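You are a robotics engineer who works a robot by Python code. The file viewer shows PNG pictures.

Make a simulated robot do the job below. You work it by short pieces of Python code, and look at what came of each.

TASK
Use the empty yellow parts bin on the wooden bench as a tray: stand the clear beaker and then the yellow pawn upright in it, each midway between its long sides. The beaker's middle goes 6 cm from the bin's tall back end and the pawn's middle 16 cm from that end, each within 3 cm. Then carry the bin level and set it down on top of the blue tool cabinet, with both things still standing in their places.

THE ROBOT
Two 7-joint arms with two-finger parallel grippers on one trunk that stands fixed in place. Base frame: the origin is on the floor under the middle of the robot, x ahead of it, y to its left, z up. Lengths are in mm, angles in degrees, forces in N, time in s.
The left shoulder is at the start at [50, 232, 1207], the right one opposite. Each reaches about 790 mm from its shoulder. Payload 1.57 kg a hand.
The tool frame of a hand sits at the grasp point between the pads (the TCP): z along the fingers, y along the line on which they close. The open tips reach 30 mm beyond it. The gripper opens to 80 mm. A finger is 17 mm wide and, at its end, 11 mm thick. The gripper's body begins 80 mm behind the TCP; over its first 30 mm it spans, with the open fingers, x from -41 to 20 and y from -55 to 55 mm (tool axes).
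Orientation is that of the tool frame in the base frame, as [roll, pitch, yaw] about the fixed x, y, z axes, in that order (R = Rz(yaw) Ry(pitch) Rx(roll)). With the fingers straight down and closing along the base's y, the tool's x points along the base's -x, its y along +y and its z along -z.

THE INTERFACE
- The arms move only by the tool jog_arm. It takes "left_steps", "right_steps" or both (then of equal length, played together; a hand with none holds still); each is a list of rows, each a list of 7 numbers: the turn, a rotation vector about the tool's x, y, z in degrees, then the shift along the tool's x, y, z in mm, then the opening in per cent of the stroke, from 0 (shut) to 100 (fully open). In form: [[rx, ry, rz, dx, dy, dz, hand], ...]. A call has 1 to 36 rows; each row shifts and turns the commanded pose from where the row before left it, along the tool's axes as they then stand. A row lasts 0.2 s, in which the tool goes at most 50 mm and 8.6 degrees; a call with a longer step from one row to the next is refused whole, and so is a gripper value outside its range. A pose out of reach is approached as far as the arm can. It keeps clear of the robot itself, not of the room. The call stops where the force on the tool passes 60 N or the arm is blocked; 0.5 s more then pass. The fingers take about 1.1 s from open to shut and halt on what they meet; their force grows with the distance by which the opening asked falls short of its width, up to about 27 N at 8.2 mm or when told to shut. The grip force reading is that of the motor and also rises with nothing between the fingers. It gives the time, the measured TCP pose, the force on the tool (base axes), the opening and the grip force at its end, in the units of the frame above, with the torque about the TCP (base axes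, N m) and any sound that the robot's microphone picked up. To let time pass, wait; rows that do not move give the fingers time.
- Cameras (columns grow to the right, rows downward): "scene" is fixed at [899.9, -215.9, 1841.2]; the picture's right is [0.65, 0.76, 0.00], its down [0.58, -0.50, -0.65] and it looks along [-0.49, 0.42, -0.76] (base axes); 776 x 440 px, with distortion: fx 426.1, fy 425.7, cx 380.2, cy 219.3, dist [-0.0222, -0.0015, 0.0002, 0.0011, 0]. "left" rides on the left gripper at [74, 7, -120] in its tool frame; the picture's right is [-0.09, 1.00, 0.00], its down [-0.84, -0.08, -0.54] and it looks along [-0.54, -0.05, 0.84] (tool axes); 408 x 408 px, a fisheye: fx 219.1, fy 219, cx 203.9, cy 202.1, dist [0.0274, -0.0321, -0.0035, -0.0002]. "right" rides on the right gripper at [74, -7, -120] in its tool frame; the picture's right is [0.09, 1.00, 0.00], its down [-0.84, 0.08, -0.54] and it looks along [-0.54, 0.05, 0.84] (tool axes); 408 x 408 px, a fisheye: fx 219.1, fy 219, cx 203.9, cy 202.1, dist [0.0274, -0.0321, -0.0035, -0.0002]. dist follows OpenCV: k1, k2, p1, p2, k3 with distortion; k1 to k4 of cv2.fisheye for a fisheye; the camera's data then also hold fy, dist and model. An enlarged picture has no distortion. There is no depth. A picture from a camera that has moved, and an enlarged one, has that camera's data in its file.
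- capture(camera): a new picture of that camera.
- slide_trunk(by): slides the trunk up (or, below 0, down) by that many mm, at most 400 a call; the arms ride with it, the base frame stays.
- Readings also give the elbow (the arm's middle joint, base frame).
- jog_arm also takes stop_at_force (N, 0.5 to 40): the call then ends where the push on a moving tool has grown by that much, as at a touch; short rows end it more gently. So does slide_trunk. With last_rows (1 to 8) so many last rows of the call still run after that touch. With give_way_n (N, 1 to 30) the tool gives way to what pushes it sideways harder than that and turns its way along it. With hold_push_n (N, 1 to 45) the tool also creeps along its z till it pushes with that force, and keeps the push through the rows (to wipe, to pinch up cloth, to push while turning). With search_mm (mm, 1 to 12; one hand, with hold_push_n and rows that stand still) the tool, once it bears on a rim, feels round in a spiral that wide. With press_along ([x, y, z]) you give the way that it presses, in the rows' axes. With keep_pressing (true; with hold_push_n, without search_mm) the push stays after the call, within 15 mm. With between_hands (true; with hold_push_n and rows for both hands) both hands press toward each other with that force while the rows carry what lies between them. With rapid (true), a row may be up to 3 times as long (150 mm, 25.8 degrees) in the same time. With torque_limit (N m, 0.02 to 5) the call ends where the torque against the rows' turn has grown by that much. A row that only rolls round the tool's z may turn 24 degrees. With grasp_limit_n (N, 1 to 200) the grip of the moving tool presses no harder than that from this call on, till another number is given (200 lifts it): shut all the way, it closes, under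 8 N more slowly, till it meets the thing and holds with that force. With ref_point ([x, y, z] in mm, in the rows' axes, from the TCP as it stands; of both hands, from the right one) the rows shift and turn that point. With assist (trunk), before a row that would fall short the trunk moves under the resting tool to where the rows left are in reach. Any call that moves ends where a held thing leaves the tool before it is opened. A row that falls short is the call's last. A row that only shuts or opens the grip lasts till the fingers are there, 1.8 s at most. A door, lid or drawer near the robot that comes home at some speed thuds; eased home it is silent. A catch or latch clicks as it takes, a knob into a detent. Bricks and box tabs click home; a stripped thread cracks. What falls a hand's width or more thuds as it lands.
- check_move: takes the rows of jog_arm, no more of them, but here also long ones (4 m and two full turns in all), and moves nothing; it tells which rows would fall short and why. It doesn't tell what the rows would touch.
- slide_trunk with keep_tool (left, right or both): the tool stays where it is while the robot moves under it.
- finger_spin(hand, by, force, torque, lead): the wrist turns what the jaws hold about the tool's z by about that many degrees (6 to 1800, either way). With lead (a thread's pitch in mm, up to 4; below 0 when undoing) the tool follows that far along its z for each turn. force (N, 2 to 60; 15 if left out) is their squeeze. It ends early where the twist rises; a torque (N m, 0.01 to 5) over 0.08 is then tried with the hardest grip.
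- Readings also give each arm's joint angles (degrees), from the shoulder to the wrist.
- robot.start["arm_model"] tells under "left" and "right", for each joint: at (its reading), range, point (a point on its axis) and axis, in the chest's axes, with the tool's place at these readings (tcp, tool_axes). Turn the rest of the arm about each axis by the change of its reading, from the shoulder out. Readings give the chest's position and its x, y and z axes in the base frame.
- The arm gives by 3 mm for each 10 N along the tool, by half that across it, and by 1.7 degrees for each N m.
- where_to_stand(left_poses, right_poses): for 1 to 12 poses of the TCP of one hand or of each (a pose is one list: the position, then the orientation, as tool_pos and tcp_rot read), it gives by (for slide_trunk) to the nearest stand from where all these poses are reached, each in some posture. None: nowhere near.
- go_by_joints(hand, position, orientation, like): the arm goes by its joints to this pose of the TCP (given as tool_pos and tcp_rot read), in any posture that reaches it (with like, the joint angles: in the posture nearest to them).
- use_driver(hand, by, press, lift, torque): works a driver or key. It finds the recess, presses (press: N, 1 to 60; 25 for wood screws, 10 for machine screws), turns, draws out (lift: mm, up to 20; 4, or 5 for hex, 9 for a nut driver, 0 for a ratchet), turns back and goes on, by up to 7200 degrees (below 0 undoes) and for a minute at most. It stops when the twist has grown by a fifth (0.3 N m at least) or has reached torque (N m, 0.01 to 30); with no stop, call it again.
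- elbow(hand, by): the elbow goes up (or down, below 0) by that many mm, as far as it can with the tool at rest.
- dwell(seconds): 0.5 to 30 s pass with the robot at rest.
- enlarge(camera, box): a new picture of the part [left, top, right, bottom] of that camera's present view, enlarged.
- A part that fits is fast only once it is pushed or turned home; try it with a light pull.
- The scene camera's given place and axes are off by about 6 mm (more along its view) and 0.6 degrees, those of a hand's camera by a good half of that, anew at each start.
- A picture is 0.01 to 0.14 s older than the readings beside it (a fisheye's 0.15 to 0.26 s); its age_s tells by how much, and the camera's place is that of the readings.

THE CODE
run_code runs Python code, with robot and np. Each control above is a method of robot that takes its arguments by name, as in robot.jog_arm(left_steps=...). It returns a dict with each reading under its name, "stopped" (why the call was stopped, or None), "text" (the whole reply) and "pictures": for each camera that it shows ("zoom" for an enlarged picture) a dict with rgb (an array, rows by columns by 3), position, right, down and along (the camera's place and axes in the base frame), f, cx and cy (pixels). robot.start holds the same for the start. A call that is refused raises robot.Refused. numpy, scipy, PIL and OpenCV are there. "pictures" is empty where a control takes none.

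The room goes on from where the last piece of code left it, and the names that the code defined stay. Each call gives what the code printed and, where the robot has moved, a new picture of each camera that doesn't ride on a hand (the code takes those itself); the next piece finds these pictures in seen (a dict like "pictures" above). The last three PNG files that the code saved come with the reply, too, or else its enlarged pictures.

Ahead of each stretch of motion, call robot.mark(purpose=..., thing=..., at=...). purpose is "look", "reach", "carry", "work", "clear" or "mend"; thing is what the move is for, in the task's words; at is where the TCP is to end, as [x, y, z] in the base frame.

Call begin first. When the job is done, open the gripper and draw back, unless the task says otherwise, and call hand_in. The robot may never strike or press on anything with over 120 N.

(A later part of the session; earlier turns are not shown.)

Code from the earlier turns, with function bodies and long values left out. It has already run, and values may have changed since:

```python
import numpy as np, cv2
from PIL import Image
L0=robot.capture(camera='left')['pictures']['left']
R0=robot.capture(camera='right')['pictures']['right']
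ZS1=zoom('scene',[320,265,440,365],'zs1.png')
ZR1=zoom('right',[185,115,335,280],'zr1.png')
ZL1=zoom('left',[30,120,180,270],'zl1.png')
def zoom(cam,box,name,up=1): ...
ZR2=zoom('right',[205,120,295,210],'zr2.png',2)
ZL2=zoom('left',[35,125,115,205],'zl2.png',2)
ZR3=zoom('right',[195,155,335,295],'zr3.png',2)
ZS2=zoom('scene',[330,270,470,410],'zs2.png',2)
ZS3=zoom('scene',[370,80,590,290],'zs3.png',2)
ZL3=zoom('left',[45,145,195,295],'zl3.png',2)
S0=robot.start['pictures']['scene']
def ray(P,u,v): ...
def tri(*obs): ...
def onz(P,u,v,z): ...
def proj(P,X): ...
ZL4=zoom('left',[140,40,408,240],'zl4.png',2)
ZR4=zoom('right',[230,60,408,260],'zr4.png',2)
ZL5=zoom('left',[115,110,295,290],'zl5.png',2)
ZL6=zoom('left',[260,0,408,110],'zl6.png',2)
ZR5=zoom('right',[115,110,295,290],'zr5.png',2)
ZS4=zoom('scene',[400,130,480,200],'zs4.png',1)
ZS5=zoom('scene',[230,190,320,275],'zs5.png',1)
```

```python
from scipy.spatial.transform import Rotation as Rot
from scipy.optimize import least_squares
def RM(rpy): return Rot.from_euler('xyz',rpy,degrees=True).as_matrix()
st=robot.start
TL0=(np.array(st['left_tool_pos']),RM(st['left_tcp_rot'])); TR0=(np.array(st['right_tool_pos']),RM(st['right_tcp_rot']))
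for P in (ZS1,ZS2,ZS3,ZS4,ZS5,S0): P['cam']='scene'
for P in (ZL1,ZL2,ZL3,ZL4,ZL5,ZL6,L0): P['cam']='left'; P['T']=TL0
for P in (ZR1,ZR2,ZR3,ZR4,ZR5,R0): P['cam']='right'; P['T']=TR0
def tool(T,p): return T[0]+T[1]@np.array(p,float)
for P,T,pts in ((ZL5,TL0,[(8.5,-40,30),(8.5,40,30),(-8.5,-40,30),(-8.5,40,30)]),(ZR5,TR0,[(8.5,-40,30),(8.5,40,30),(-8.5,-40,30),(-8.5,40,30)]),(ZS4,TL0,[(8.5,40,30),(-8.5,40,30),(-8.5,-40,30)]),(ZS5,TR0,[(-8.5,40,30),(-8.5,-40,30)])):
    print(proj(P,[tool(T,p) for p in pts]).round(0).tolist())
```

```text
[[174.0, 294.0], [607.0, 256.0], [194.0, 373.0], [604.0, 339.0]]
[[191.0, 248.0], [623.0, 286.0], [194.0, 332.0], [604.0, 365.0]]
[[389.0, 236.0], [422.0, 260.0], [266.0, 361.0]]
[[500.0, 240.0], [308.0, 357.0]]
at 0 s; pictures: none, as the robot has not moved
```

```python
CAL={'scene':np.zeros(6),'left':np.zeros(6),'right':np.zeros(6)}
def corr(P,c=None):
    c=CAL[P['cam']] if c is None else c
    A=np.stack([P['right'],P['down'],P['along']],1)
    U,_,Vt=np.linalg.svd(A);A=U@Vt
    B=A@Rot.from_rotvec(np.radians(c[3:])).as_matrix()
    Q=dict(P);Q['position']=np.array(P['position'])+A@c[:3];Q['right'],Q['down'],Q['along']=B[:,0],B[:,1],B[:,2]
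    return Q
OBS={
'k1':[(ZS2,270,269),(ZR5,500,41),(ZL2,239,156)],
'k2':[(ZS2,373,367),(ZR2,175,235),(ZL2,369,362)],
'k3':[(ZS2,321,469),(ZR2,13,299)],
'k4':[(ZS2,292,668),(ZR5,312,283),(ZL2,217,597)],
'pawn':[(ZS2,442,404),(ZR2,138,555),(ZL2,294,634)],
'purple':[(ZS2,412,658),(ZR5,346,401),(ZL2,249,783)],
'bBN':[(ZS2,678,45),(ZR3,539,176),(ZL3,338,221)],
'bBF':[(ZS2,1081,68),(ZR3,692,414),(ZL3,673,417)],
'bFN':[(ZS2,624,668),(ZR3,43,480),(ZL3,149,551)],
'bnotch':[(ZS2,657,674),(ZR3,54,490),(ZL3,165,560)],
'cN':[(ZS3,419,634),(ZL4,62,511),(ZR4,416,553)],
'cF':[(ZS3,1143,677),(ZL4,329,746),(ZR4,488,768)],
'jar':[(ZS3,974,377),(ZL4,497,655)],
'w1':[(ZS2,1359,338),(ZL5,315,613)],
'tray':[(ZS3,805,286),(ZL6,596,479)],
'tray2':[(ZS3,973,291),(ZL6,631,644)],
}
del OBS['w1']
FIX=[(ZL5,TL0,(1,-40,30),(183,324)),(ZL5,TL0,(1,40,30),(623,286)),(ZR5,TR0,(1,-40,30),(180,244)),(ZR5,TR0,(1,40,30),(618,283)),
(ZS4,TL0,(1,40,30),(403,268)),(ZS4,TL0,(-1,40,30),(434,290)),(ZS4,TL0,(-1,-40,30),(276,393)),(ZS5,TR0,(-1,40,30),(523,256)),(ZS5,TR0,(-1,-40,30),(329,373))]
PLANES=[['k1','k2','k3','k4'],['bBN','bBF','bFN','bnotch'],['cN','cF'],['tray','tray2']]
def BA(verbose=True):
    names=list(OBS)
    X0=np.array([tri(*OBS[n])[0] for n in names])
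    def res(x,det=False):
        C={'scene':x[:6],'left':x[6:12],'right':x[12:18]};hw=x[18];X=dict(zip(names,x[19:].reshape(-1,3)))
        r=[];D={}
        cache={}
        def cc(P):
            if id(P) not in cache: cache[id(P)]=corr(P,C[P['cam']])
            return cache[id(P)]
        for n in names:
            for P,u,v in OBS[n]:
                Q=cc(P);dist=np.linalg.norm(X[n]-Q['position'])
                e=(proj(Q,X[n])[0]-[u,v])/(P['f']*P.get('up',1))*dist
                s=(0.7 if dist<800 else 0.9)*(2.5 if n in('cN','cF','jar','tray','tray2') else 1.5 if n[0]=='b' else 1)
                r+=list(e/s);D.setdefault(n,[]).append(e.round(1).tolist())
        for i,(P,T,p,uv) in enumerate(FIX):
            Q=cc(P);Xp=tool(T,(p[0]*hw,p[1],p[2]));dist=np.linalg.norm(Xp-Q['position'])
            e=(proj(Q,Xp)[0]-uv)/(P['f']*P.get('up',1))*dist
            r+=list(e/(0.5 if P['cam']!='scene' else 1.0));D['f%d'%i]=e.round(1).tolist()
        for pl in PLANES:
            zs=np.array([X[n][2] for n in pl]);r+=list((zs-zs.mean())/0.7)
        r+=list(x[:3]/[4,4,8])+list(x[3:6]/0.45)
        for k in (6,12): r+=list(x[k:k+3]/2.5)+list(x[k+3:k+6]/0.3)
        r.append((hw-7.5)/1.5)
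        return (D,X,C) if det else np.array(r)
    x0=np.r_[np.zeros(18),7.5,X0.ravel()]
    s=least_squares(res,x0,loss='soft_l1',f_scale=2)
    D,X,C=res(s.x,True)
    if verbose:
        print('cost',s.cost,'hw',s.x[18])
        for k in C: print(k,C[k].round(2))
        for k in D: print(k,X[k].round(1) if k in X else '',D[k])
    return X,C
X,C=BA(); CAL.update(C)
```

```text
cost 21.748972833931738 hw 7.998890451120006
scene [ -3.69   0.08 -11.03   0.54  -0.14  -0.11]
left [-2.24 -4.82  0.07  0.09  0.02 -0.14]
right [ 1.06  0.6   1.35 -0.12  0.14  0.08]
k1 [409.2  -1.4 898.8] [[0.0, -0.3], [-0.4, -0.2], [0.3, 0.0]]
k2 [470.1   5.  898.3] [[0.8, 0.1], [0.2, 0.2], [-0.5, -0.2]]
k3 [490.4 -35.2 898.6] [[0.1, -0.0], [-0.1, -0.0]]
k4 [544.4 -87.1 898.6] [[-0.1, -0.3], [-0.3, 0.0], [0.2, 0.0]]
pawn [528.1  -1.9 966.9] [[0.0, -0.0], [-0.0, 0.1], [0.0, -0.1]]
purple [588.  -62.1 950.4] [[-0.1, 0.4], [0.4, 0.0], [-0.1, -0.1]]
bBN [ 496.2  135.4 1023.1] [[-0.3, 0.3], [-0.3, -0.1], [0.5, -0.2]]
bBF [ 599.4  238.7 1022.6] [[-1.3, 1.9], [1.1, 0.5], [-0.1, -0.1]]
bFN [ 659.1  -26.2 1022.7] [[0.9, 0.3], [0.4, -0.7], [-0.5, 0.4]]
bnotch [ 665.7  -21.  1022.7] [[-1.3, -0.0], [0.2, 0.1], [0.3, 0.3]]
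cN [376.2 279.  966. ] [[0.1, 2.0], [-1.3, -1.2], [1.3, 1.5]]
cF [696.1 602.8 966.3] [[-0.5, 0.1], [1.5, -0.1], [-1.7, -0.4]]
jar [ 508.5  637.7 1068. ] [[-0.6, 1.2], [0.4, 0.2]]
tray [316.5 735.2 974.7] [[6.1, -1.6], [-1.0, -1.0]]
tray2 [400.2 818.7 974.4] [[-2.6, 1.0], [0.6, 0.8]]
f0  [0.6, -0.2]
f1  [-0.7, 0.2]
f2  [0.1, 0.1]
f3  [-0.3, -0.2]
f4  [-0.3, -0.6]
f5  [-0.2, -0.4]
f6  [1.0, -1.5]
f7  [-1.2, 0.8]
f8  [0.8, -0.1]
at 0 s; pictures: none, as the robot has not moved
```

```python
def circ(c,r,n=180):
    a=np.linspace(0,2*np.pi,n);return np.stack([c[0]+r*np.cos(a),c[1]+r*np.sin(a),np.full(n,c[2])],1)
rim=[(ZS2,[(406,143),(420,94),(460,64),(505,55),(555,70),(585,110),(591,150),(575,182),(450,207),(420,182)]),
(ZR2,[(367,410),(378,345),(420,283),(480,243),(550,227),(620,243),(672,290),(690,350),(672,425),(630,482),(385,470)]),
(ZL2,[(228,395),(243,348),(290,317),(350,315),(420,340),(480,385),(520,445),(245,462),(290,518),(350,556)])]
def f(x):
    r=[]
    for P,pts in rim:
        Q=corr(P)
        for u,v in pts:
            p=onz(Q,u,v,x[2]) if False else None
            o,d=ray(Q,u,v);p=o+d*(x[2]-o[2])/d[2]
            r.append(np.hypot(p[0]-x[0],p[1]-x[1])-x[3])
    return np.array(r)
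s=least_squares(f,[470,65,995,35]);print(s.x,f(s.x).round(1))
BK=s.x
print('spout',tri((corr(ZL2),508,570),(corr(ZS2),520,214)), onz(corr(ZL2),508,570,BK[2]))
def overlay(P,curves,name,col=(255,0,0)):
    up=P.get('up',1);im=cv2.resize(P['rgb'],None,fx=up,fy=up,interpolation=cv2.INTER_CUBIC).copy();Q=corr(P)
    for c in curves:
        uv=proj(Q,c);cv2.polylines(im,[np.round(uv*16).astype(np.int32)],False,col,1,cv2.LINE_AA,4)
    Image.fromarray(im).save(name)
ZB=899
cur=[circ(BK[:3],BK[3]),circ([BK[0],BK[1],ZB],BK[3]-1),circ([528.1,-1.9,ZB+3],22),circ([528.1,-1.9,956],12)]
overlay(ZS2,cur,'o1.png');overlay(ZR2,cur,'o2.png');overlay(ZL2,cur,'o3.png')
```

```text
[467.94140723  72.44572005 992.90878895  34.59415052] [-0.5  0.3  0.3  0.7  0.5 -0.8  0.5  0.3 -0.5 -0.6 -0.2  0.2  0.3  0.1
  0.  -0.5 -0.6 -0.6 -0.9 -0.5 -0.3 -0.1 -0.3 -0.2 -0.   0.3  0.8  0.8
  0.6  0.8  0.2]
spout (array([501.1,  69.5, 977.8]), [11.2, 11.2]) [502.4  89.6 992.9]
at 0 s; pictures: o1.png, o2.png, o3.png
```

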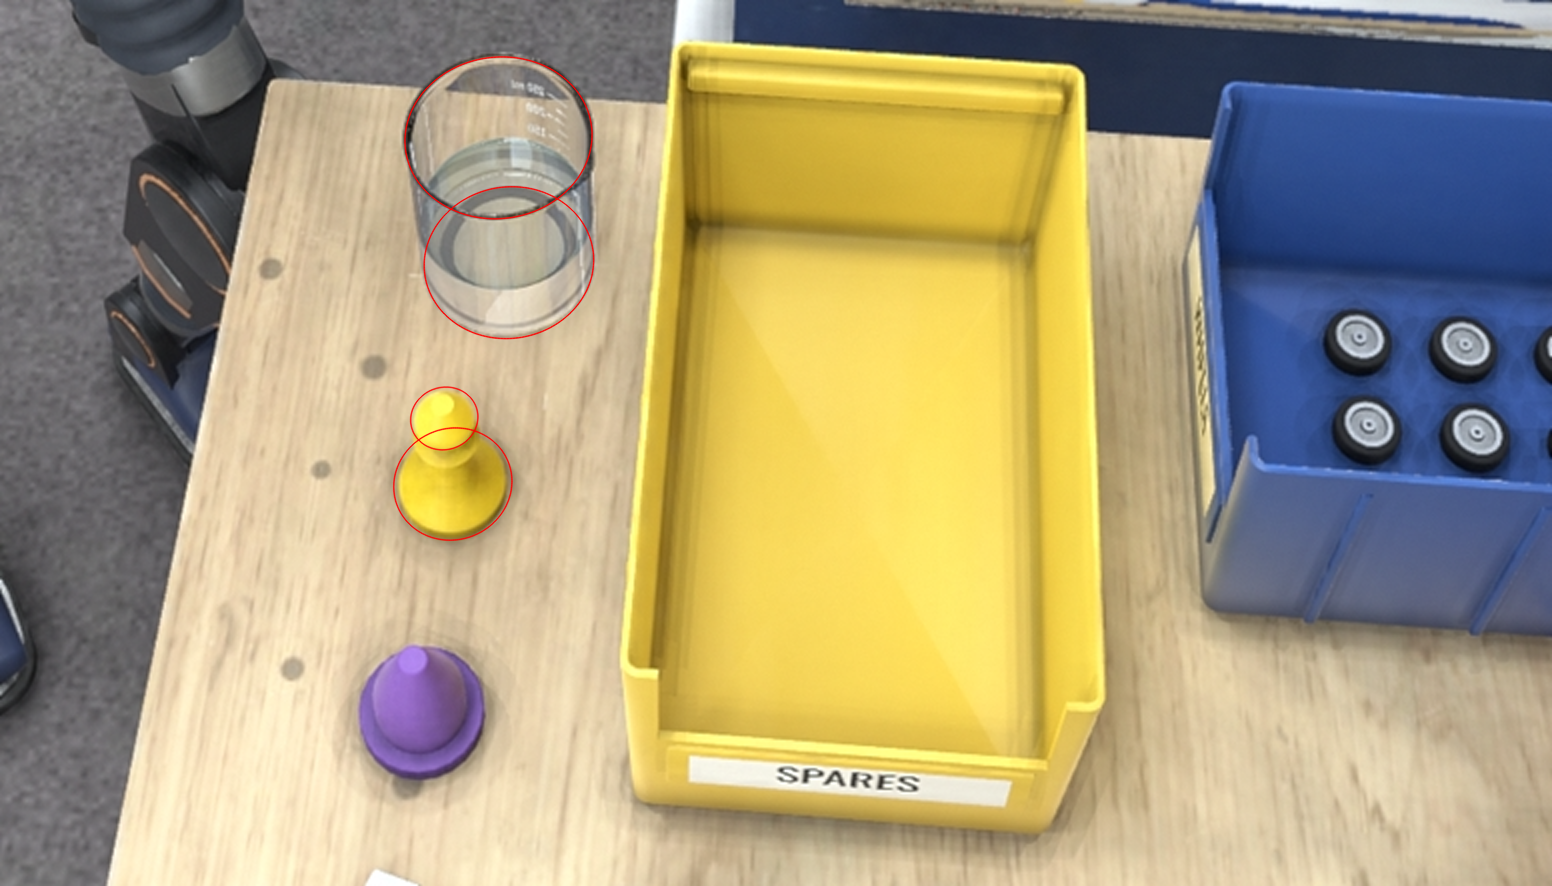

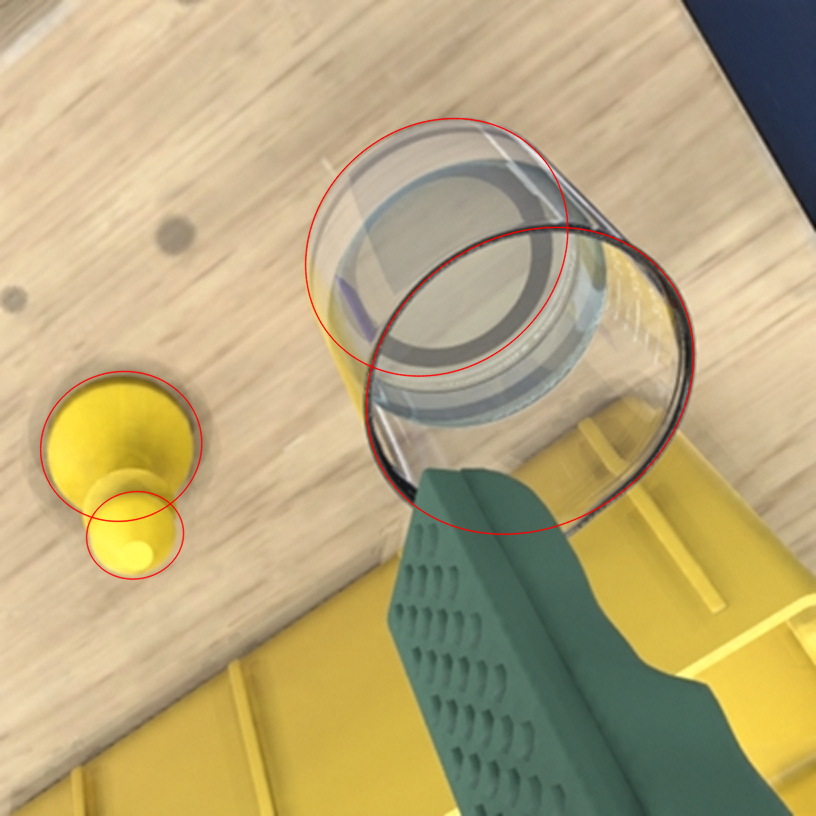

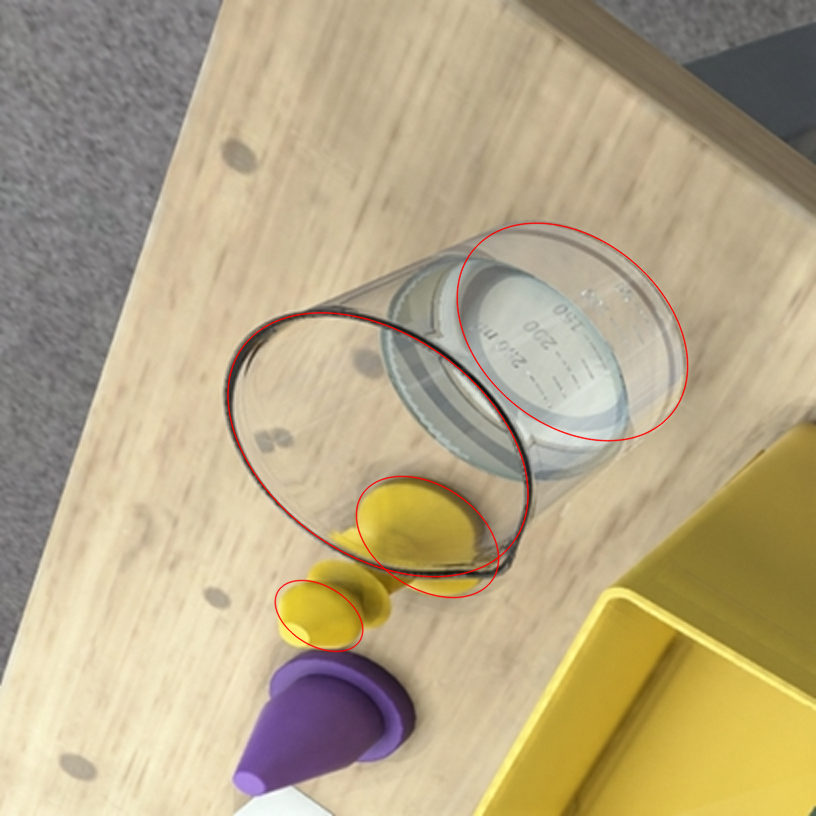

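```python
cR3,cS2,cL3,cR5,cR2,cL5=[corr(P) for P in (ZR3,ZS2,ZL3,ZR5,ZR2,ZL5)]
BN=X['bBN'];BF=X['bBF'];FN=X['bFN']
eL=(FN-BN)[:2];LEN=np.linalg.norm(eL);eL/=LEN
eW=(BF-BN)[:2];WID=np.linalg.norm(eW);eW/=WID
print(LEN,WID,np.degrees(np.arctan2(eL[1],eL[0])),np.degrees(np.arctan2(eW[1],eW[0])))
eL=np.array([np.cos(np.radians(-44.9)),np.sin(np.radians(-44.9)),0]);eW=np.array([-eL[1],eL[0],0])
O=np.array([BN[0],BN[1],899.])
def bc(p): d=np.array(p)-O;return np.array([d@eL,d@eW,d[2]]).round(1)
def onplane(P,u,v,p0,n):
    o,d=ray(P,u,v);return o+d*((p0-o)@n)/(d@n)
for nm,P,uv in [('rib1 bot',cR2,(586,424)),('rib1 top',cR2,(720,607)),('rib3 bot',cR2,(234,663)),('rib3 top',cR3,(217,344)),('rib4 bot',cR3,(96,280)),('rib4 top',cR3,(105,413)),('wall bot',cR2,(400,555)),('wall bot',cR2,(20,812)),('corner bot',cR2,(630,396)),('corner bot f',cR3,(50,310)),('top',cR3,(250,347))]:
    print(nm,bc(onplane(P,*uv,O,eW)),bc(onz(P,*uv,899)) if 'bot' in nm else '')
print('floor corners',bc(onz(cS2,697,228,902)),bc(onz(cS2,1025,248,902)))
print('blue',bc(tri((cS2,1227,86),(cL5,312,600))[0]),bc(onz(cS2,1207,606,899)),bc(onz(cL5,338,449,899)), bc(tri((cS2,1252,440),(cL5,155,750))[0]))
print('cab',bc(X['cN']),bc(X['cF']),'jar',bc(X['jar']),'tray',bc(X['tray']))
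print('black',bc(onz(corr(ZL6),660,125,957)),bc(onz(corr(ZL6),690,5,957)),bc(onz(corr(ZL6),770,50,957)))
print('handle',bc(tri((corr(ZS3),486,788),(cL5,285,88))[0]))
def ori(closing_az,tilt=0,roll=0):
    # closing axis (tool y) at this azimuth; fingers lean away from the robot by tilt
    return Rot.from_euler('z',closing_az-90,degrees=True).as_matrix()@Rot.from_euler('y',-tilt,degrees=True).as_matrix()@Rot.from_euler('x',roll,degrees=True).as_matrix()@np.diag([-1.,1,-1])
def rpy(R): return Rot.from_matrix(R).as_euler('xyz',degrees=True).round(2).tolist()
def bp(l,w,z): return O*[1,1,0]+eL*l+eW*w+[0,0,z]
poses=[([468,72,968],ori(90)),(bp(60,73,971),ori(60)),(bp(60,73,1120),ori(60)),([528,-2,957],ori(55,22)),(bp(160,73,960),ori(55,22)),(bp(160,73,1100),ori(55,22)),(bp(103,1,968),ori(45)),(bp(103,1,1080),ori(45)),(bp(103-477,85,1030),ori(45))]
for p,R in poses:
    w=np.array(p)-R[:,2]*210
    print(np.round(p),R[:,2].round(2),np.linalg.norm(w-[50,232,1207]).round())
print(robot.where_to_stand(left_poses=[list(map(float,p))+rpy(R) for p,R in poses])['text'])
```

```text
229.5263820819311 146.04500790149024 -44.75641561440022 45.02280730638184
rib1 bot [18.4  0.   4.4] [18.4  2.5  0. ]
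rib1 top [ 18.1  -0.  108.5] 
rib3 bot [135.2  -0.    4.1] [136.3   2.3   0. ]
rib3 top [135.9   0.  107.8] 
rib4 bot [193.9   0.    4.3] [195.5   2.4   0. ]
rib4 top [194.6  -0.  107.4] 
wall bot [78.3 -0.   6.6] [79.1  3.6  0. ]
wall bot [216.4   0.    5.9] [218.9   3.2   0. ]
corner bot [5.4 0.  5.3] [5.2 3.  0. ]
corner bot f [224.6  -0.    3.1] [226.    1.7   0. ]
top [122.2  -0.  121.4] 
floor corners [5.9 9.1 3. ] [  4.9 139.5   3. ]
blue [  4.9 197.8 128. ] [144.  203.5   0. ] [  8.1 203.4   0. ] [140.6 198.2 127.6]
cab [-186.4   17.    67. ] [-188.3  472.2   67.3] jar [-345.8  364.5  169. ] tray [-550.6  298.    75.7]
black [-607.8  187.1   58. ] [-619.7  159.9   58. ] [-639.9  199.    58. ]
handle [-129.6   65.7  -15. ]
[468  72 968] [ 0.  0. -1.] 449.0
[590. 145. 971.] [ 0.  0. -1.] 548.0
[ 590.  145. 1120.] [ 0.  0. -1.] 561.0
[528  -2 957] [ 0.31 -0.21 -0.93] 458.0
[661.  74. 960.] [ 0.31 -0.21 -0.93] 561.0
[ 661.   74. 1100.] [ 0.31 -0.21 -0.93] 565.0
[570.  63. 968.] [ 0.  0. -1.] 547.0
[ 570.   63. 1080.] [ 0.  0. -1.] 553.0
[ 291.  460. 1030.] [ 0.  0. -1.] 333.0
by: None
at 0 s; pictures: scene
```

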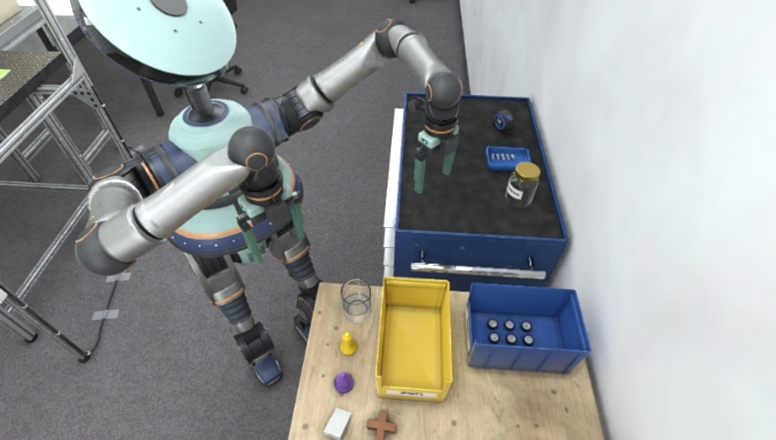

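```python
for p,R in poses:
    print(np.round(p),rpy(R),robot.where_to_stand(left_poses=[list(map(float,p))+rpy(R)])['text'])
def rows_from(T0,targets):
    p,R=T0;out=[]
    for q,Q,h in targets:
        out.append([float(v) for v in np.r_[np.degrees(Rot.from_matrix(R.T@Q).as_rotvec()),R.T@(np.array(q,float)-p),h]])
        p,R=np.array(q,float),Q
    return out
r=robot.check_move(left_steps=rows_from(TL0,[([468,72,1060],ori(90),100)]+[(p,R,100) for p,R in poses]))
print(r['text'])
```

```text
[468  72 968] [180.0, 0.0, 180.0] by: 0.0
[590. 145. 971.] [-180.0, 0.0, 150.0] by: 0.0
[ 590.  145. 1120.] [-180.0, 0.0, 150.0] by: None
[528  -2 957] [-180.0, 22.0, 145.0] by: 0.0
[661.  74. 960.] [-180.0, 22.0, 145.0] by: None
[ 661.   74. 1100.] [-180.0, 22.0, 145.0] by: None
[570.  63. 968.] [180.0, 0.0, 135.0] by: 0.0
[ 570.   63. 1080.] [180.0, 0.0, 135.0] by: None
[ 291.  460. 1030.] [180.0, 0.0, 135.0] by: 0.0
left hand would fall short: row 1, 2, 3, 4, 5, 6, 7, 8, 9, 10 (row 1: joint 1, 2 at its end (1 is at the shoulder); short by 88.0 mm and 0.0 degrees; another posture of the arm reaches the last pose; with assist the robot looks for a place from which the rows are in reach)
at 0 s; pictures: scene
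```

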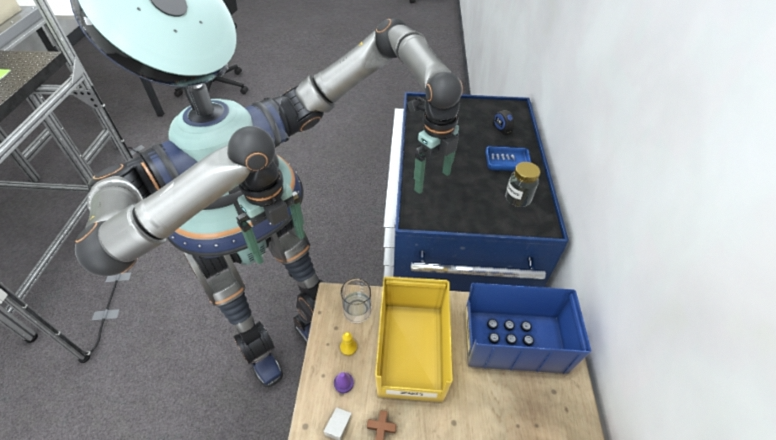

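```python
AM=robot.start['arm_model']
CH=np.array([0.5,-0.2,1206.8])
def rotm(a,t):
    K=np.array([[0,-a[2],a[1]],[a[2],0,-a[0]],[-a[1],a[0],0]]);return np.eye(3)+np.sin(t)*K+(1-np.cos(t))*K@K
def fk(h,q,ch=None,full=False):
    ch=CH if ch is None else ch
    m=AM[h];R=np.eye(3);t=np.zeros(3);pts=[];axs=[]
    for i in range(7):
        a=np.array(m['axis'][i]);a=a/np.linalg.norm(a);p=np.array(m['point'][i])
        pts.append(R@p+t+ch);axs.append(R@a)
        Ri=rotm(a,np.radians(q[i]-m['at'][i]))
        t=R@(p-Ri@p)+t;R=R@Ri
    P=R@np.array(m['tcp'])+t+ch;RR=R@np.array(m['tool_axes']).T
    return (P,RR,np.array(pts),np.array(axs)) if full else (P,RR)
qL0=np.array(st['left_joint angles']);qR0=np.array(st['right_joint angles'])
print(fk('left',qL0),fk('right',qR0))
def ik(h,p,R,q0,ch=None,margin=2,w=0.02):
    rg=np.array(AM[h]['range']);lo=rg[:,0]+margin;hi=rg[:,1]-margin
    def f(q):
        P,Q=fk(h,q,ch);return np.r_[P-p,np.degrees(Rot.from_matrix(Q@R.T).as_rotvec())*4,(q-q0)*w]
    s=least_squares(f,np.clip(q0,lo+1e-3,hi-1e-3),bounds=(lo,hi))
    return s.x,np.linalg.norm(s.fun[:6])
# max shoulder-wrist reach
for e in (2,5,10,15,20,25,30,35,40,50):
    q=qL0.copy();q[3]=e;P,Q,pts,ax=fk('left',q,full=True);print(e,np.linalg.norm(pts[5]-pts[1]).round(1),np.linalg.norm(P-pts[5]).round(1))
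rng=np.random.default_rng(0)
def sols(h,p,R,n=25,ch=None):
    rg=np.array(AM[h]['range']);out=[]
    for i in range(n):
        q,e=ik(h,np.array(p,float),R,rng.uniform(rg[:,0],rg[:,1]),ch,w=0.002)
        if e<1: out.append(q)
    return out
for p,R in [poses[0],poses[1],poses[4]]:
    print(np.round(p))
    for q in sorted(sols('left',p,R),key=lambda q:q[0]): print('   ',q.round(),fk('left',q,full=True)[2][3].round())
```

```text
(array([ 441.30660834,  329.99682572, 1195.17680279]), array([[-9.99998818e-01, -2.03377609e-03, -3.97722339e-04],
       [-2.03367185e-03,  9.99998617e-01, -2.64402388e-04],
       [ 3.98259524e-04, -2.62753110e-04, -1.00000013e+00]])) (array([ 407.66738573,  -50.35097779, 1234.76315005]), array([[-9.99998779e-01, -1.46323249e-03,  5.92602863e-04],
       [-1.46359239e-03,  9.99999197e-01, -3.37713654e-04],
       [-5.92187801e-04, -3.38600462e-04, -1.00000011e+00]]))
2 580.1 210.0
5 580.7 210.0
10 580.8 210.0
15 579.8 210.0
20 577.6 210.0
25 574.4 210.0
30 570.1 210.0
35 564.7 210.0
40 558.3 210.0
50 542.1 210.0
[468  72 968]
    [  61.   14.  -54.   87.   58. -113.   57.] [ 310.  287. 1077.]
    [  61.   14.  -54.   87.   58. -113.   57.] [ 310.  287. 1077.]
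    [  61.   14.  -54.   87.   58. -113.   57.] [ 310.  287. 1077.]
    [  61.   14.  -55.   87.   58. -113.   57.] [ 310.  288. 1078.]
    [  67.   18.  -64.   87.   67. -106.   61.] [ 318.  304. 1105.]
    [  68.   18.  -65.   87.   67. -106.   61.] [ 319.  305. 1107.]
    [  79.   21.  -80.   87. -100.   95. -116.] [ 328.  320. 1157.]
    [  88.   22.  -93.   87.  -92.   87. -115.] [ 331.  322. 1196.]
    [ 100.   20. -109.   87.  -80.   75. -115.] [ 331.  313. 1248.]
    [ 122.    3. -145.   87.  139.  -50.   49.] [ 308.  233. 1351.]
[590. 145. 971.]
    [  65.   -2.  -19.   47. -162.  110.  166.] [ 325.  216. 1101.]
    [  65.   -2.  -19.   47. -162.  110.  166.] [ 325.  216. 1101.]
    [  66.    0.  -24.   47.   23. -109.  -12.] [ 327.  224. 1104.]
    [ 67. -21.  28.  47. 145. 107. 146.] [ 313.  135. 1113.]
    [  67.    2.  -28.   47. -152.  109.  170.] [ 328.  230. 1106.]
    [ 84.  14. -82.  47.  82. -91.   3.] [ 340.  283. 1181.]
    [ 91.  14. -99.  47.  96. -84.   3.] [ 341.  283. 1207.]
    [  97.   12. -114.   47.  110.  -78.    2.] [ 341.  275. 1232.]
[661.  74. 960.]
    [ 65. -13.   2.  39.   2. -84. -25.] [ 319.  166. 1104.]
    [ 65. -10.  -7.  39.  10. -84. -22.] [ 322.  179. 1104.]
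    [ 66.  -8. -14.  39.  17. -83. -20.] [ 324.  189. 1105.]
    [ 66. -19.  19.  39. -14. -84. -31.] [ 315.  144. 1111.]
    [ 67.  -5. -22.  39.  25. -82. -17.] [ 327.  200. 1108.]
    [ 67. -20.  23.  39. 162.  83. 147.] [ 315.  139. 1113.]
    [ 67. -21.  27.  39. 159.  83. 146.] [ 314.  135. 1116.]
    [ 67. -21.  27.  39. 159.  83. 146.] [ 314.  135. 1116.]
    [ 67. -21.  27.  39. 159.  83. 146.] [ 314.  135. 1116.]
    [  69.   -1.  -35.   39. -143.   80.  167.] [ 331.  216. 1115.]
    [  71.    2.  -45.   39. -133.   77.  170.] [ 334.  227. 1124.]
    [  91.    6. -110.   39.  108.  -57.   -5.] [ 345.  246. 1205.]
    [  97.    2. -132.   39.  -47.   50.  170.] [ 345.  230. 1232.]
at 0 s; pictures: none, as the robot has not moved
```

```python
def wts(*ps,hand='left'):
    k={hand+'_poses':[list(map(float,p))+rpy(R) for p,R in ps]}
    return robot.where_to_stand(**k)['text'].replace('by: ','')
def wd(p,R,sh=(50,232,1207)): return np.linalg.norm(np.array(p)-R[:,2]*210-sh).round()
print('beaker place')
for tilt in (0,5,10,15):
    print(tilt,[(z,wd(bp(60,73,z),ori(60,tilt)),wts((bp(60,73,z),ori(60,tilt)))) for z in (971,1020,1060,1090,1120)])
print('pawn place')
for az in (55,65):
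  for tilt in (22,25,28,32):
    print(az,tilt,[(z,wd(bp(160,73,z),ori(az,tilt)),wts((bp(160,73,z),ori(az,tilt)))) for z in (960,1030,1100)])
print('bin grasp')
for tilt in (0,5,10,15,20):
    print(tilt,[(z,wd(bp(103,1,z),ori(45,tilt)),wts((bp(103,1,z),ori(45,tilt)))) for z in (968,1020,1060,1080)])
```

```text
beaker place
0 [(971, np.float64(548.0), '0.0'), (1020, np.float64(548.0), '0.0'), (1060, np.float64(551.0), '0.0'), (1090, np.float64(555.0), 'None'), (1120, np.float64(561.0), 'None')]
5 [(971, np.float64(531.0), '0.0'), (1020, np.float64(531.0), '0.0'), (1060, np.float64(534.0), '0.0'), (1090, np.float64(538.0), '0.0'), (1120, np.float64(544.0), '0.0')]
10 [(971, np.float64(514.0), '0.0'), (1020, np.float64(514.0), '0.0'), (1060, np.float64(517.0), '0.0'), (1090, np.float64(521.0), '0.0'), (1120, np.float64(527.0), '0.0')]
15 [(971, np.float64(498.0), '0.0'), (1020, np.float64(497.0), '0.0'), (1060, np.float64(500.0), '0.0'), (1090, np.float64(504.0), '0.0'), (1120, np.float64(510.0), '0.0')]
pawn place
55 22 [(960, np.float64(561.0), 'None'), (1030, np.float64(558.0), 'None'), (1100, np.float64(565.0), 'None')]
55 25 [(960, np.float64(552.0), '0.0'), (1030, np.float64(549.0), '0.0'), (1100, np.float64(555.0), 'None')]
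55 28 [(960, np.float64(543.0), '0.0'), (1030, np.float64(540.0), '0.0'), (1100, np.float64(545.0), '0.0')]
55 32 [(960, np.float64(533.0), '0.0'), (1030, np.float64(528.0), '0.0'), (1100, np.float64(533.0), '0.0')]
65 22 [(960, np.float64(556.0), 'None'), (1030, np.float64(554.0), 'None'), (1100, np.float64(561.0), 'None')]
65 25 [(960, np.float64(547.0), '0.0'), (1030, np.float64(544.0), '0.0'), (1100, np.float64(550.0), '0.0')]
65 28 [(960, np.float64(538.0), '0.0'), (1030, np.float64(534.0), '0.0'), (1100, np.float64(540.0), '0.0')]
65 32 [(960, np.float64(527.0), '0.0'), (1030, np.float64(522.0), '0.0'), (1100, np.float64(527.0), '0.0')]
bin grasp
0 [(968, np.float64(547.0), '0.0'), (1020, np.float64(547.0), '0.0'), (1060, np.float64(550.0), '0.0'), (1080, np.float64(553.0), 'None')]
5 [(968, np.float64(531.0), '0.0'), (1020, np.float64(531.0), '0.0'), (1060, np.float64(534.0), '0.0'), (1080, np.float64(537.0), '0.0')]
10 [(968, np.float64(515.0), '0.0'), (1020, np.float64(515.0), '0.0'), (1060, np.float64(518.0), '0.0'), (1080, np.float64(520.0), '0.0')]
15 [(968, np.float64(500.0), '0.0'), (1020, np.float64(499.0), '0.0'), (1060, np.float64(502.0), '0.0'), (1080, np.float64(504.0), '0.0')]
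20 [(968, np.float64(485.0), '0.0'), (1020, np.float64(484.0), '0.0'), (1060, np.float64(486.0), '0.0'), (1080, np.float64(489.0), '0.0')]
at 0 s; pictures: scene
```

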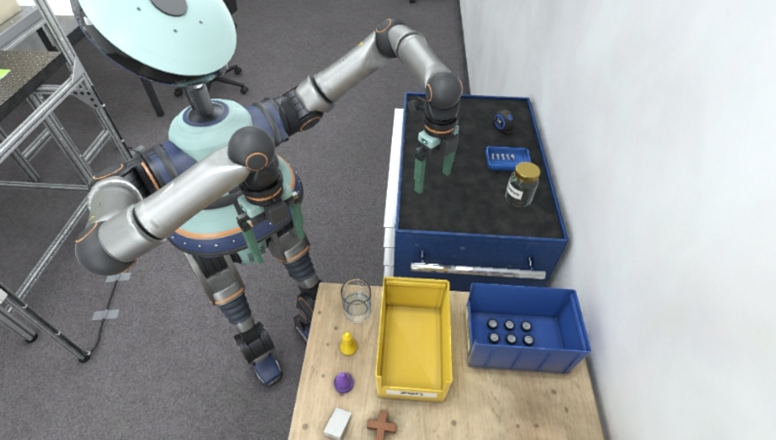

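```python
for tgt,Rt in (([462,100,1150],ori(90,8)),([455,150,1160],ori(90,8))):
  for like in ([88,22,-93,87,90,-87,65],[110,22,-120,87,110,-70,65]):
    q1,e=ik('left',np.array(tgt,float),Rt,np.array(like,float));print(tgt,q1.round(),e)
    for s in np.linspace(0,1,6):
        P,Q,pts,ax=fk('left',qL0+(q1-qL0)*s,full=True);print('   ',P.round(),Q[:,2].round(2),'elbow',pts[3].round())
ZS6=zoom('scene',[400,85,460,135],'zs6.png',1)
ZS7=zoom('scene',[330,325,370,360],'zs7.png',1)
ZL7=zoom('left',[48,162,82,198],'zl7.png',2)
```

```text
[462, 100, 1150] [ 106.   27.  -83.   92.   98. -100.   66.] 0.002024349245182358
    [ 441.  330. 1195.] [-0. -0. -1.] elbow [ 178.  436. 1377.]
    [ 383.  469. 1184.] [ 0.12 -0.14 -0.98] elbow [  80.  502. 1321.]
    [ 374.  470. 1103.] [ 0.15 -0.4  -0.9 ] elbow [  68.  526. 1216.]
    [ 427.  354. 1064.] [ 0.05 -0.55 -0.83] elbow [ 149.  504. 1148.]
    [ 464.  203. 1097.] [-0.05 -0.42 -0.91] elbow [ 257.  440. 1176.]
    [ 462.  100. 1150.] [ 0.14 -0.   -0.99] elbow [ 310.  348. 1286.]
[462, 100, 1150] [ 127.   25. -111.   92.  116.  -82.   61.] 0.0018741395760130146
    [ 441.  330. 1195.] [-0. -0. -1.] elbow [ 178.  436. 1377.]
    [ 385.  467. 1181.] [ 0.17 -0.21 -0.96] elbow [  72.  504. 1319.]
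    [ 393.  443. 1100.] [ 0.22 -0.52 -0.82] elbow [  70.  526. 1211.]
    [ 450.  295. 1082.] [ 0.06 -0.69 -0.72] elbow [ 166.  500. 1162.]
    [ 461.  144. 1116.] [-0.07 -0.5  -0.86] elbow [ 267.  432. 1229.]
    [ 462.  100. 1150.] [ 0.14 -0.   -0.99] elbow [ 275.  338. 1366.]
[455, 150, 1160] [ 107.   35.  -82.   96.   99. -102.   62.] 0.0026491285203843204
    [ 441.  330. 1195.] [-0. -0. -1.] elbow [ 178.  436. 1377.]
    [ 381.  463. 1191.] [ 0.11 -0.12 -0.99] elbow [  80.  499. 1329.]
    [ 365.  473. 1120.] [ 0.15 -0.35 -0.93] elbow [  61.  526. 1232.]
    [ 410.  376. 1080.] [ 0.07 -0.5  -0.86] elbow [ 130.  513. 1165.]
    [ 449.  244. 1107.] [-0.02 -0.39 -0.92] elbow [ 232.  464. 1184.]
    [ 455.  150. 1160.] [ 0.14  0.   -0.99] elbow [ 290.  387. 1284.]
[455, 150, 1160] [ 129.   33. -112.   96.  115.  -84.   57.] 0.0026375437868844226
    [ 441.  330. 1195.] [-0. -0. -1.] elbow [ 178.  436. 1377.]
    [ 382.  464. 1188.] [ 0.16 -0.18 -0.97] elbow [  71.  501. 1327.]
    [ 382.  450. 1113.] [ 0.21 -0.47 -0.86] elbow [  61.  526. 1226.]
    [ 434.  321. 1090.] [ 0.09 -0.63 -0.77] elbow [ 146.  510. 1176.]
    [ 452.  187. 1121.] [-0.03 -0.47 -0.88] elbow [ 241.  456. 1233.]
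    [ 455.  150. 1160.] [ 0.14  0.   -0.99] elbow [ 254.  378. 1364.]
zs6.png (443, 776, 3) 3748.9 -50.9 1185.6 [-0.4924  0.4231 -0.7606]
zs7.png (443, 776, 3) 5345.3 768.0 -1328.7 [-0.4924  0.4231 -0.7606]
zl7.png (408, 408, 3) 1522.0 1335.3 389.6 [ 0.5394 -0.0502 -0.8406]
at 0 s; pictures: zs6.png, zs7.png, zl7.png
```

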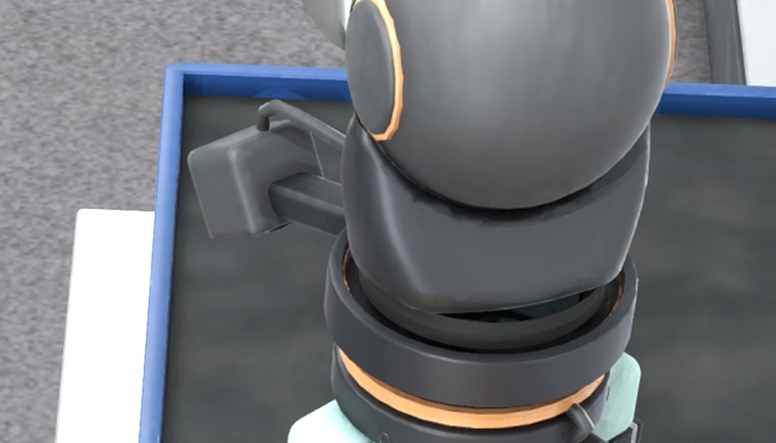

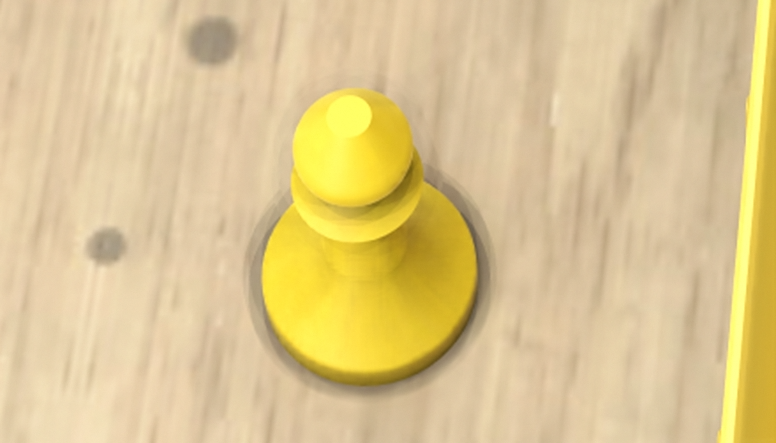

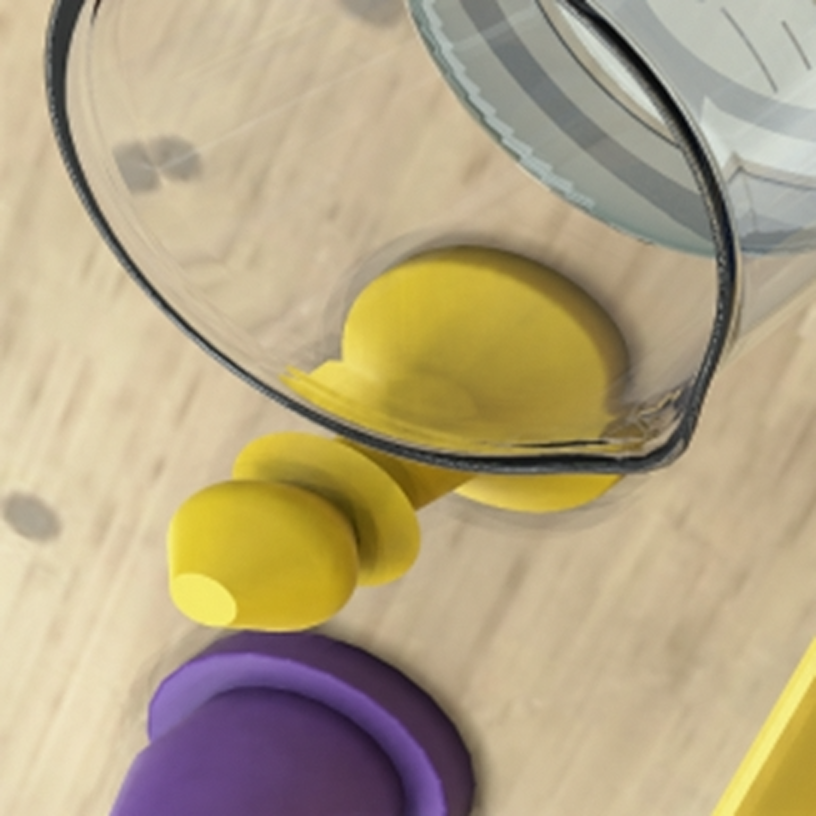

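```python
def pose(r,h='left'): return np.array(r[h+'_tool_pos'],float),RM(r[h+'_tcp_rot'])
def show(r,h='left'):
    print({k:r[k] for k in r if k.startswith(h) or k in('stopped','time_s','chest position') or 'sound' in k})
robot.mark(purpose='reach',thing='clear beaker',at=[468,72,968])
tgt=np.array([452,140,1140.]);q1,e=ik('left',tgt,ori(90,8),np.array([112,25,-105,90,105,-85,62.]));print(q1.round())
r=robot.go_by_joints(hand='left',position=tgt.tolist(),orientation=rpy(ori(90,8)),like=q1.round(1).tolist())
print(r['text'])
```

```text
[ 119.   35. -101.   98.  108.  -89.   62.]
time_s: 5.4
left_tool_pos: [452.5, 140.0, 1140.0]
left_tcp_rot: [179.8, 8.0, -180.0]
left_contact_force: [0.3, 0.5, 0.4]
left_moment: [0.03, -0.01, -0.01]
left_opening: 79.9
left_finger_force: 0.0
left_joint angles: [116.9, 34.7, -98.1, 98.2, 105.6, -90.7, 62.5]
left_elbow: [278.4, 383.4, 1316.5]
right_tool_pos: [407.4, -50.5, 1234.9]
right_tcp_rot: [179.9, 0.0, 180.0]
right_contact_force: [0.2, -0.6, 0.0]
right_moment: [-0.02, 0.0, -0.02]
right_opening: 80.1
right_finger_force: 0.1
right_joint angles: [111.5, 15.1, -72.3, 81.2, -71.2, 115.0, -106.4]
right_elbow: [318.2, -290.2, 1314.1]
trunk travel left (down, up): [-375.0, 68.0]
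chest position: [0.5, -0.3, 1207.1]
chest axes: [[1.0, 0.0, 0.0], [0.0, 1.0, 0.0001], [0.0, -0.0001, 1.0]]
at 5 s; pictures: scene
```

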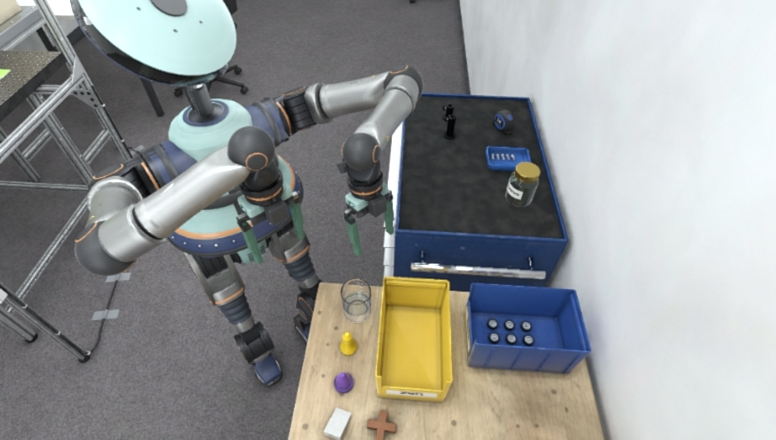

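```python
def zoom(cam,box,name,up=1):
    P=dict(robot.enlarge(camera=cam,box=box)['pictures']['zoom']);P['up']=up;P['cam']=cam
    im=P['rgb']
    if up!=1: im=cv2.resize(im,None,fx=up,fy=up,interpolation=cv2.INTER_CUBIC)
    Image.fromarray(im).save(name);return P
def cap(cam,name=None,up=2):
    P=dict(robot.capture(camera=cam)['pictures'][cam]);P['cam']=cam;P['up']=up
    if name: Image.fromarray(cv2.resize(P['rgb'],None,fx=up,fy=up,interpolation=cv2.INTER_CUBIC)).save(name)
    return P
TL=pose(r);TR=pose(r,'right')
L1=cap('left')
def binbox(l0=0,w0=0,z0=899,H=124,L=230,W=146):
    c=[(0,0),(L,0),(L,W),(0,W),(0,0)]
    return [np.concatenate([np.linspace(bp(l0+a[0],w0+a[1],z),bp(l0+b[0],w0+b[1],z),20) for a,b in zip(c,c[1:])]) for z in (z0,z0+H)]
cur=[circ(BK[:3],BK[3]),circ([BK[0],BK[1],ZB],BK[3]-1),circ([528.1,-1.9,ZB+3],20),circ([528.1,-1.9,967],4)]+binbox()
overlay(L1,cur,'o1.png')
ZL8=zoom('left',[70,90,250,270],'zl8.png',2);overlay(ZL8,cur,'zl8.png')
ZS8=zoom('scene',[390,85,570,250],'zs8.png',1)
seq=[([457,72,1050],ori(90,8)),([468,72,968],ori(90,8)),([468,72,1120],ori(90,8)),(bp(60,73,1120),ori(60,8)),(bp(60,73,971),ori(60,8)),(bp(60,73,1080),ori(60,8)),([500,20,1080],ori(58,27)),([528,-2,957],ori(58,27)),([528,-2,1100],ori(58,27)),(bp(160,73,1100),ori(58,27)),(bp(160,73,960),ori(58,27)),(bp(160,73,1080),ori(58,27)),(bp(106,1,1080),ori(45,6)),(bp(106,1,968),ori(45,6)),(bp(106,1,1070),ori(45,6)),(bp(106-475,101,1070),ori(45,6)),(bp(106-475,101,1025),ori(45,6))]
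print(robot.check_move(left_steps=rows_from(TL,[(p,R,100) for p,R in seq]))['text'])
print(robot.check_move(right_steps=rows_from(TR,[([400,-190,1235],TR[1],100)]))['text'])
```

```text
every row is in reach
every row is in reach
at 5 s; pictures: scene, o1.png, zl8.png, zs8.png
```

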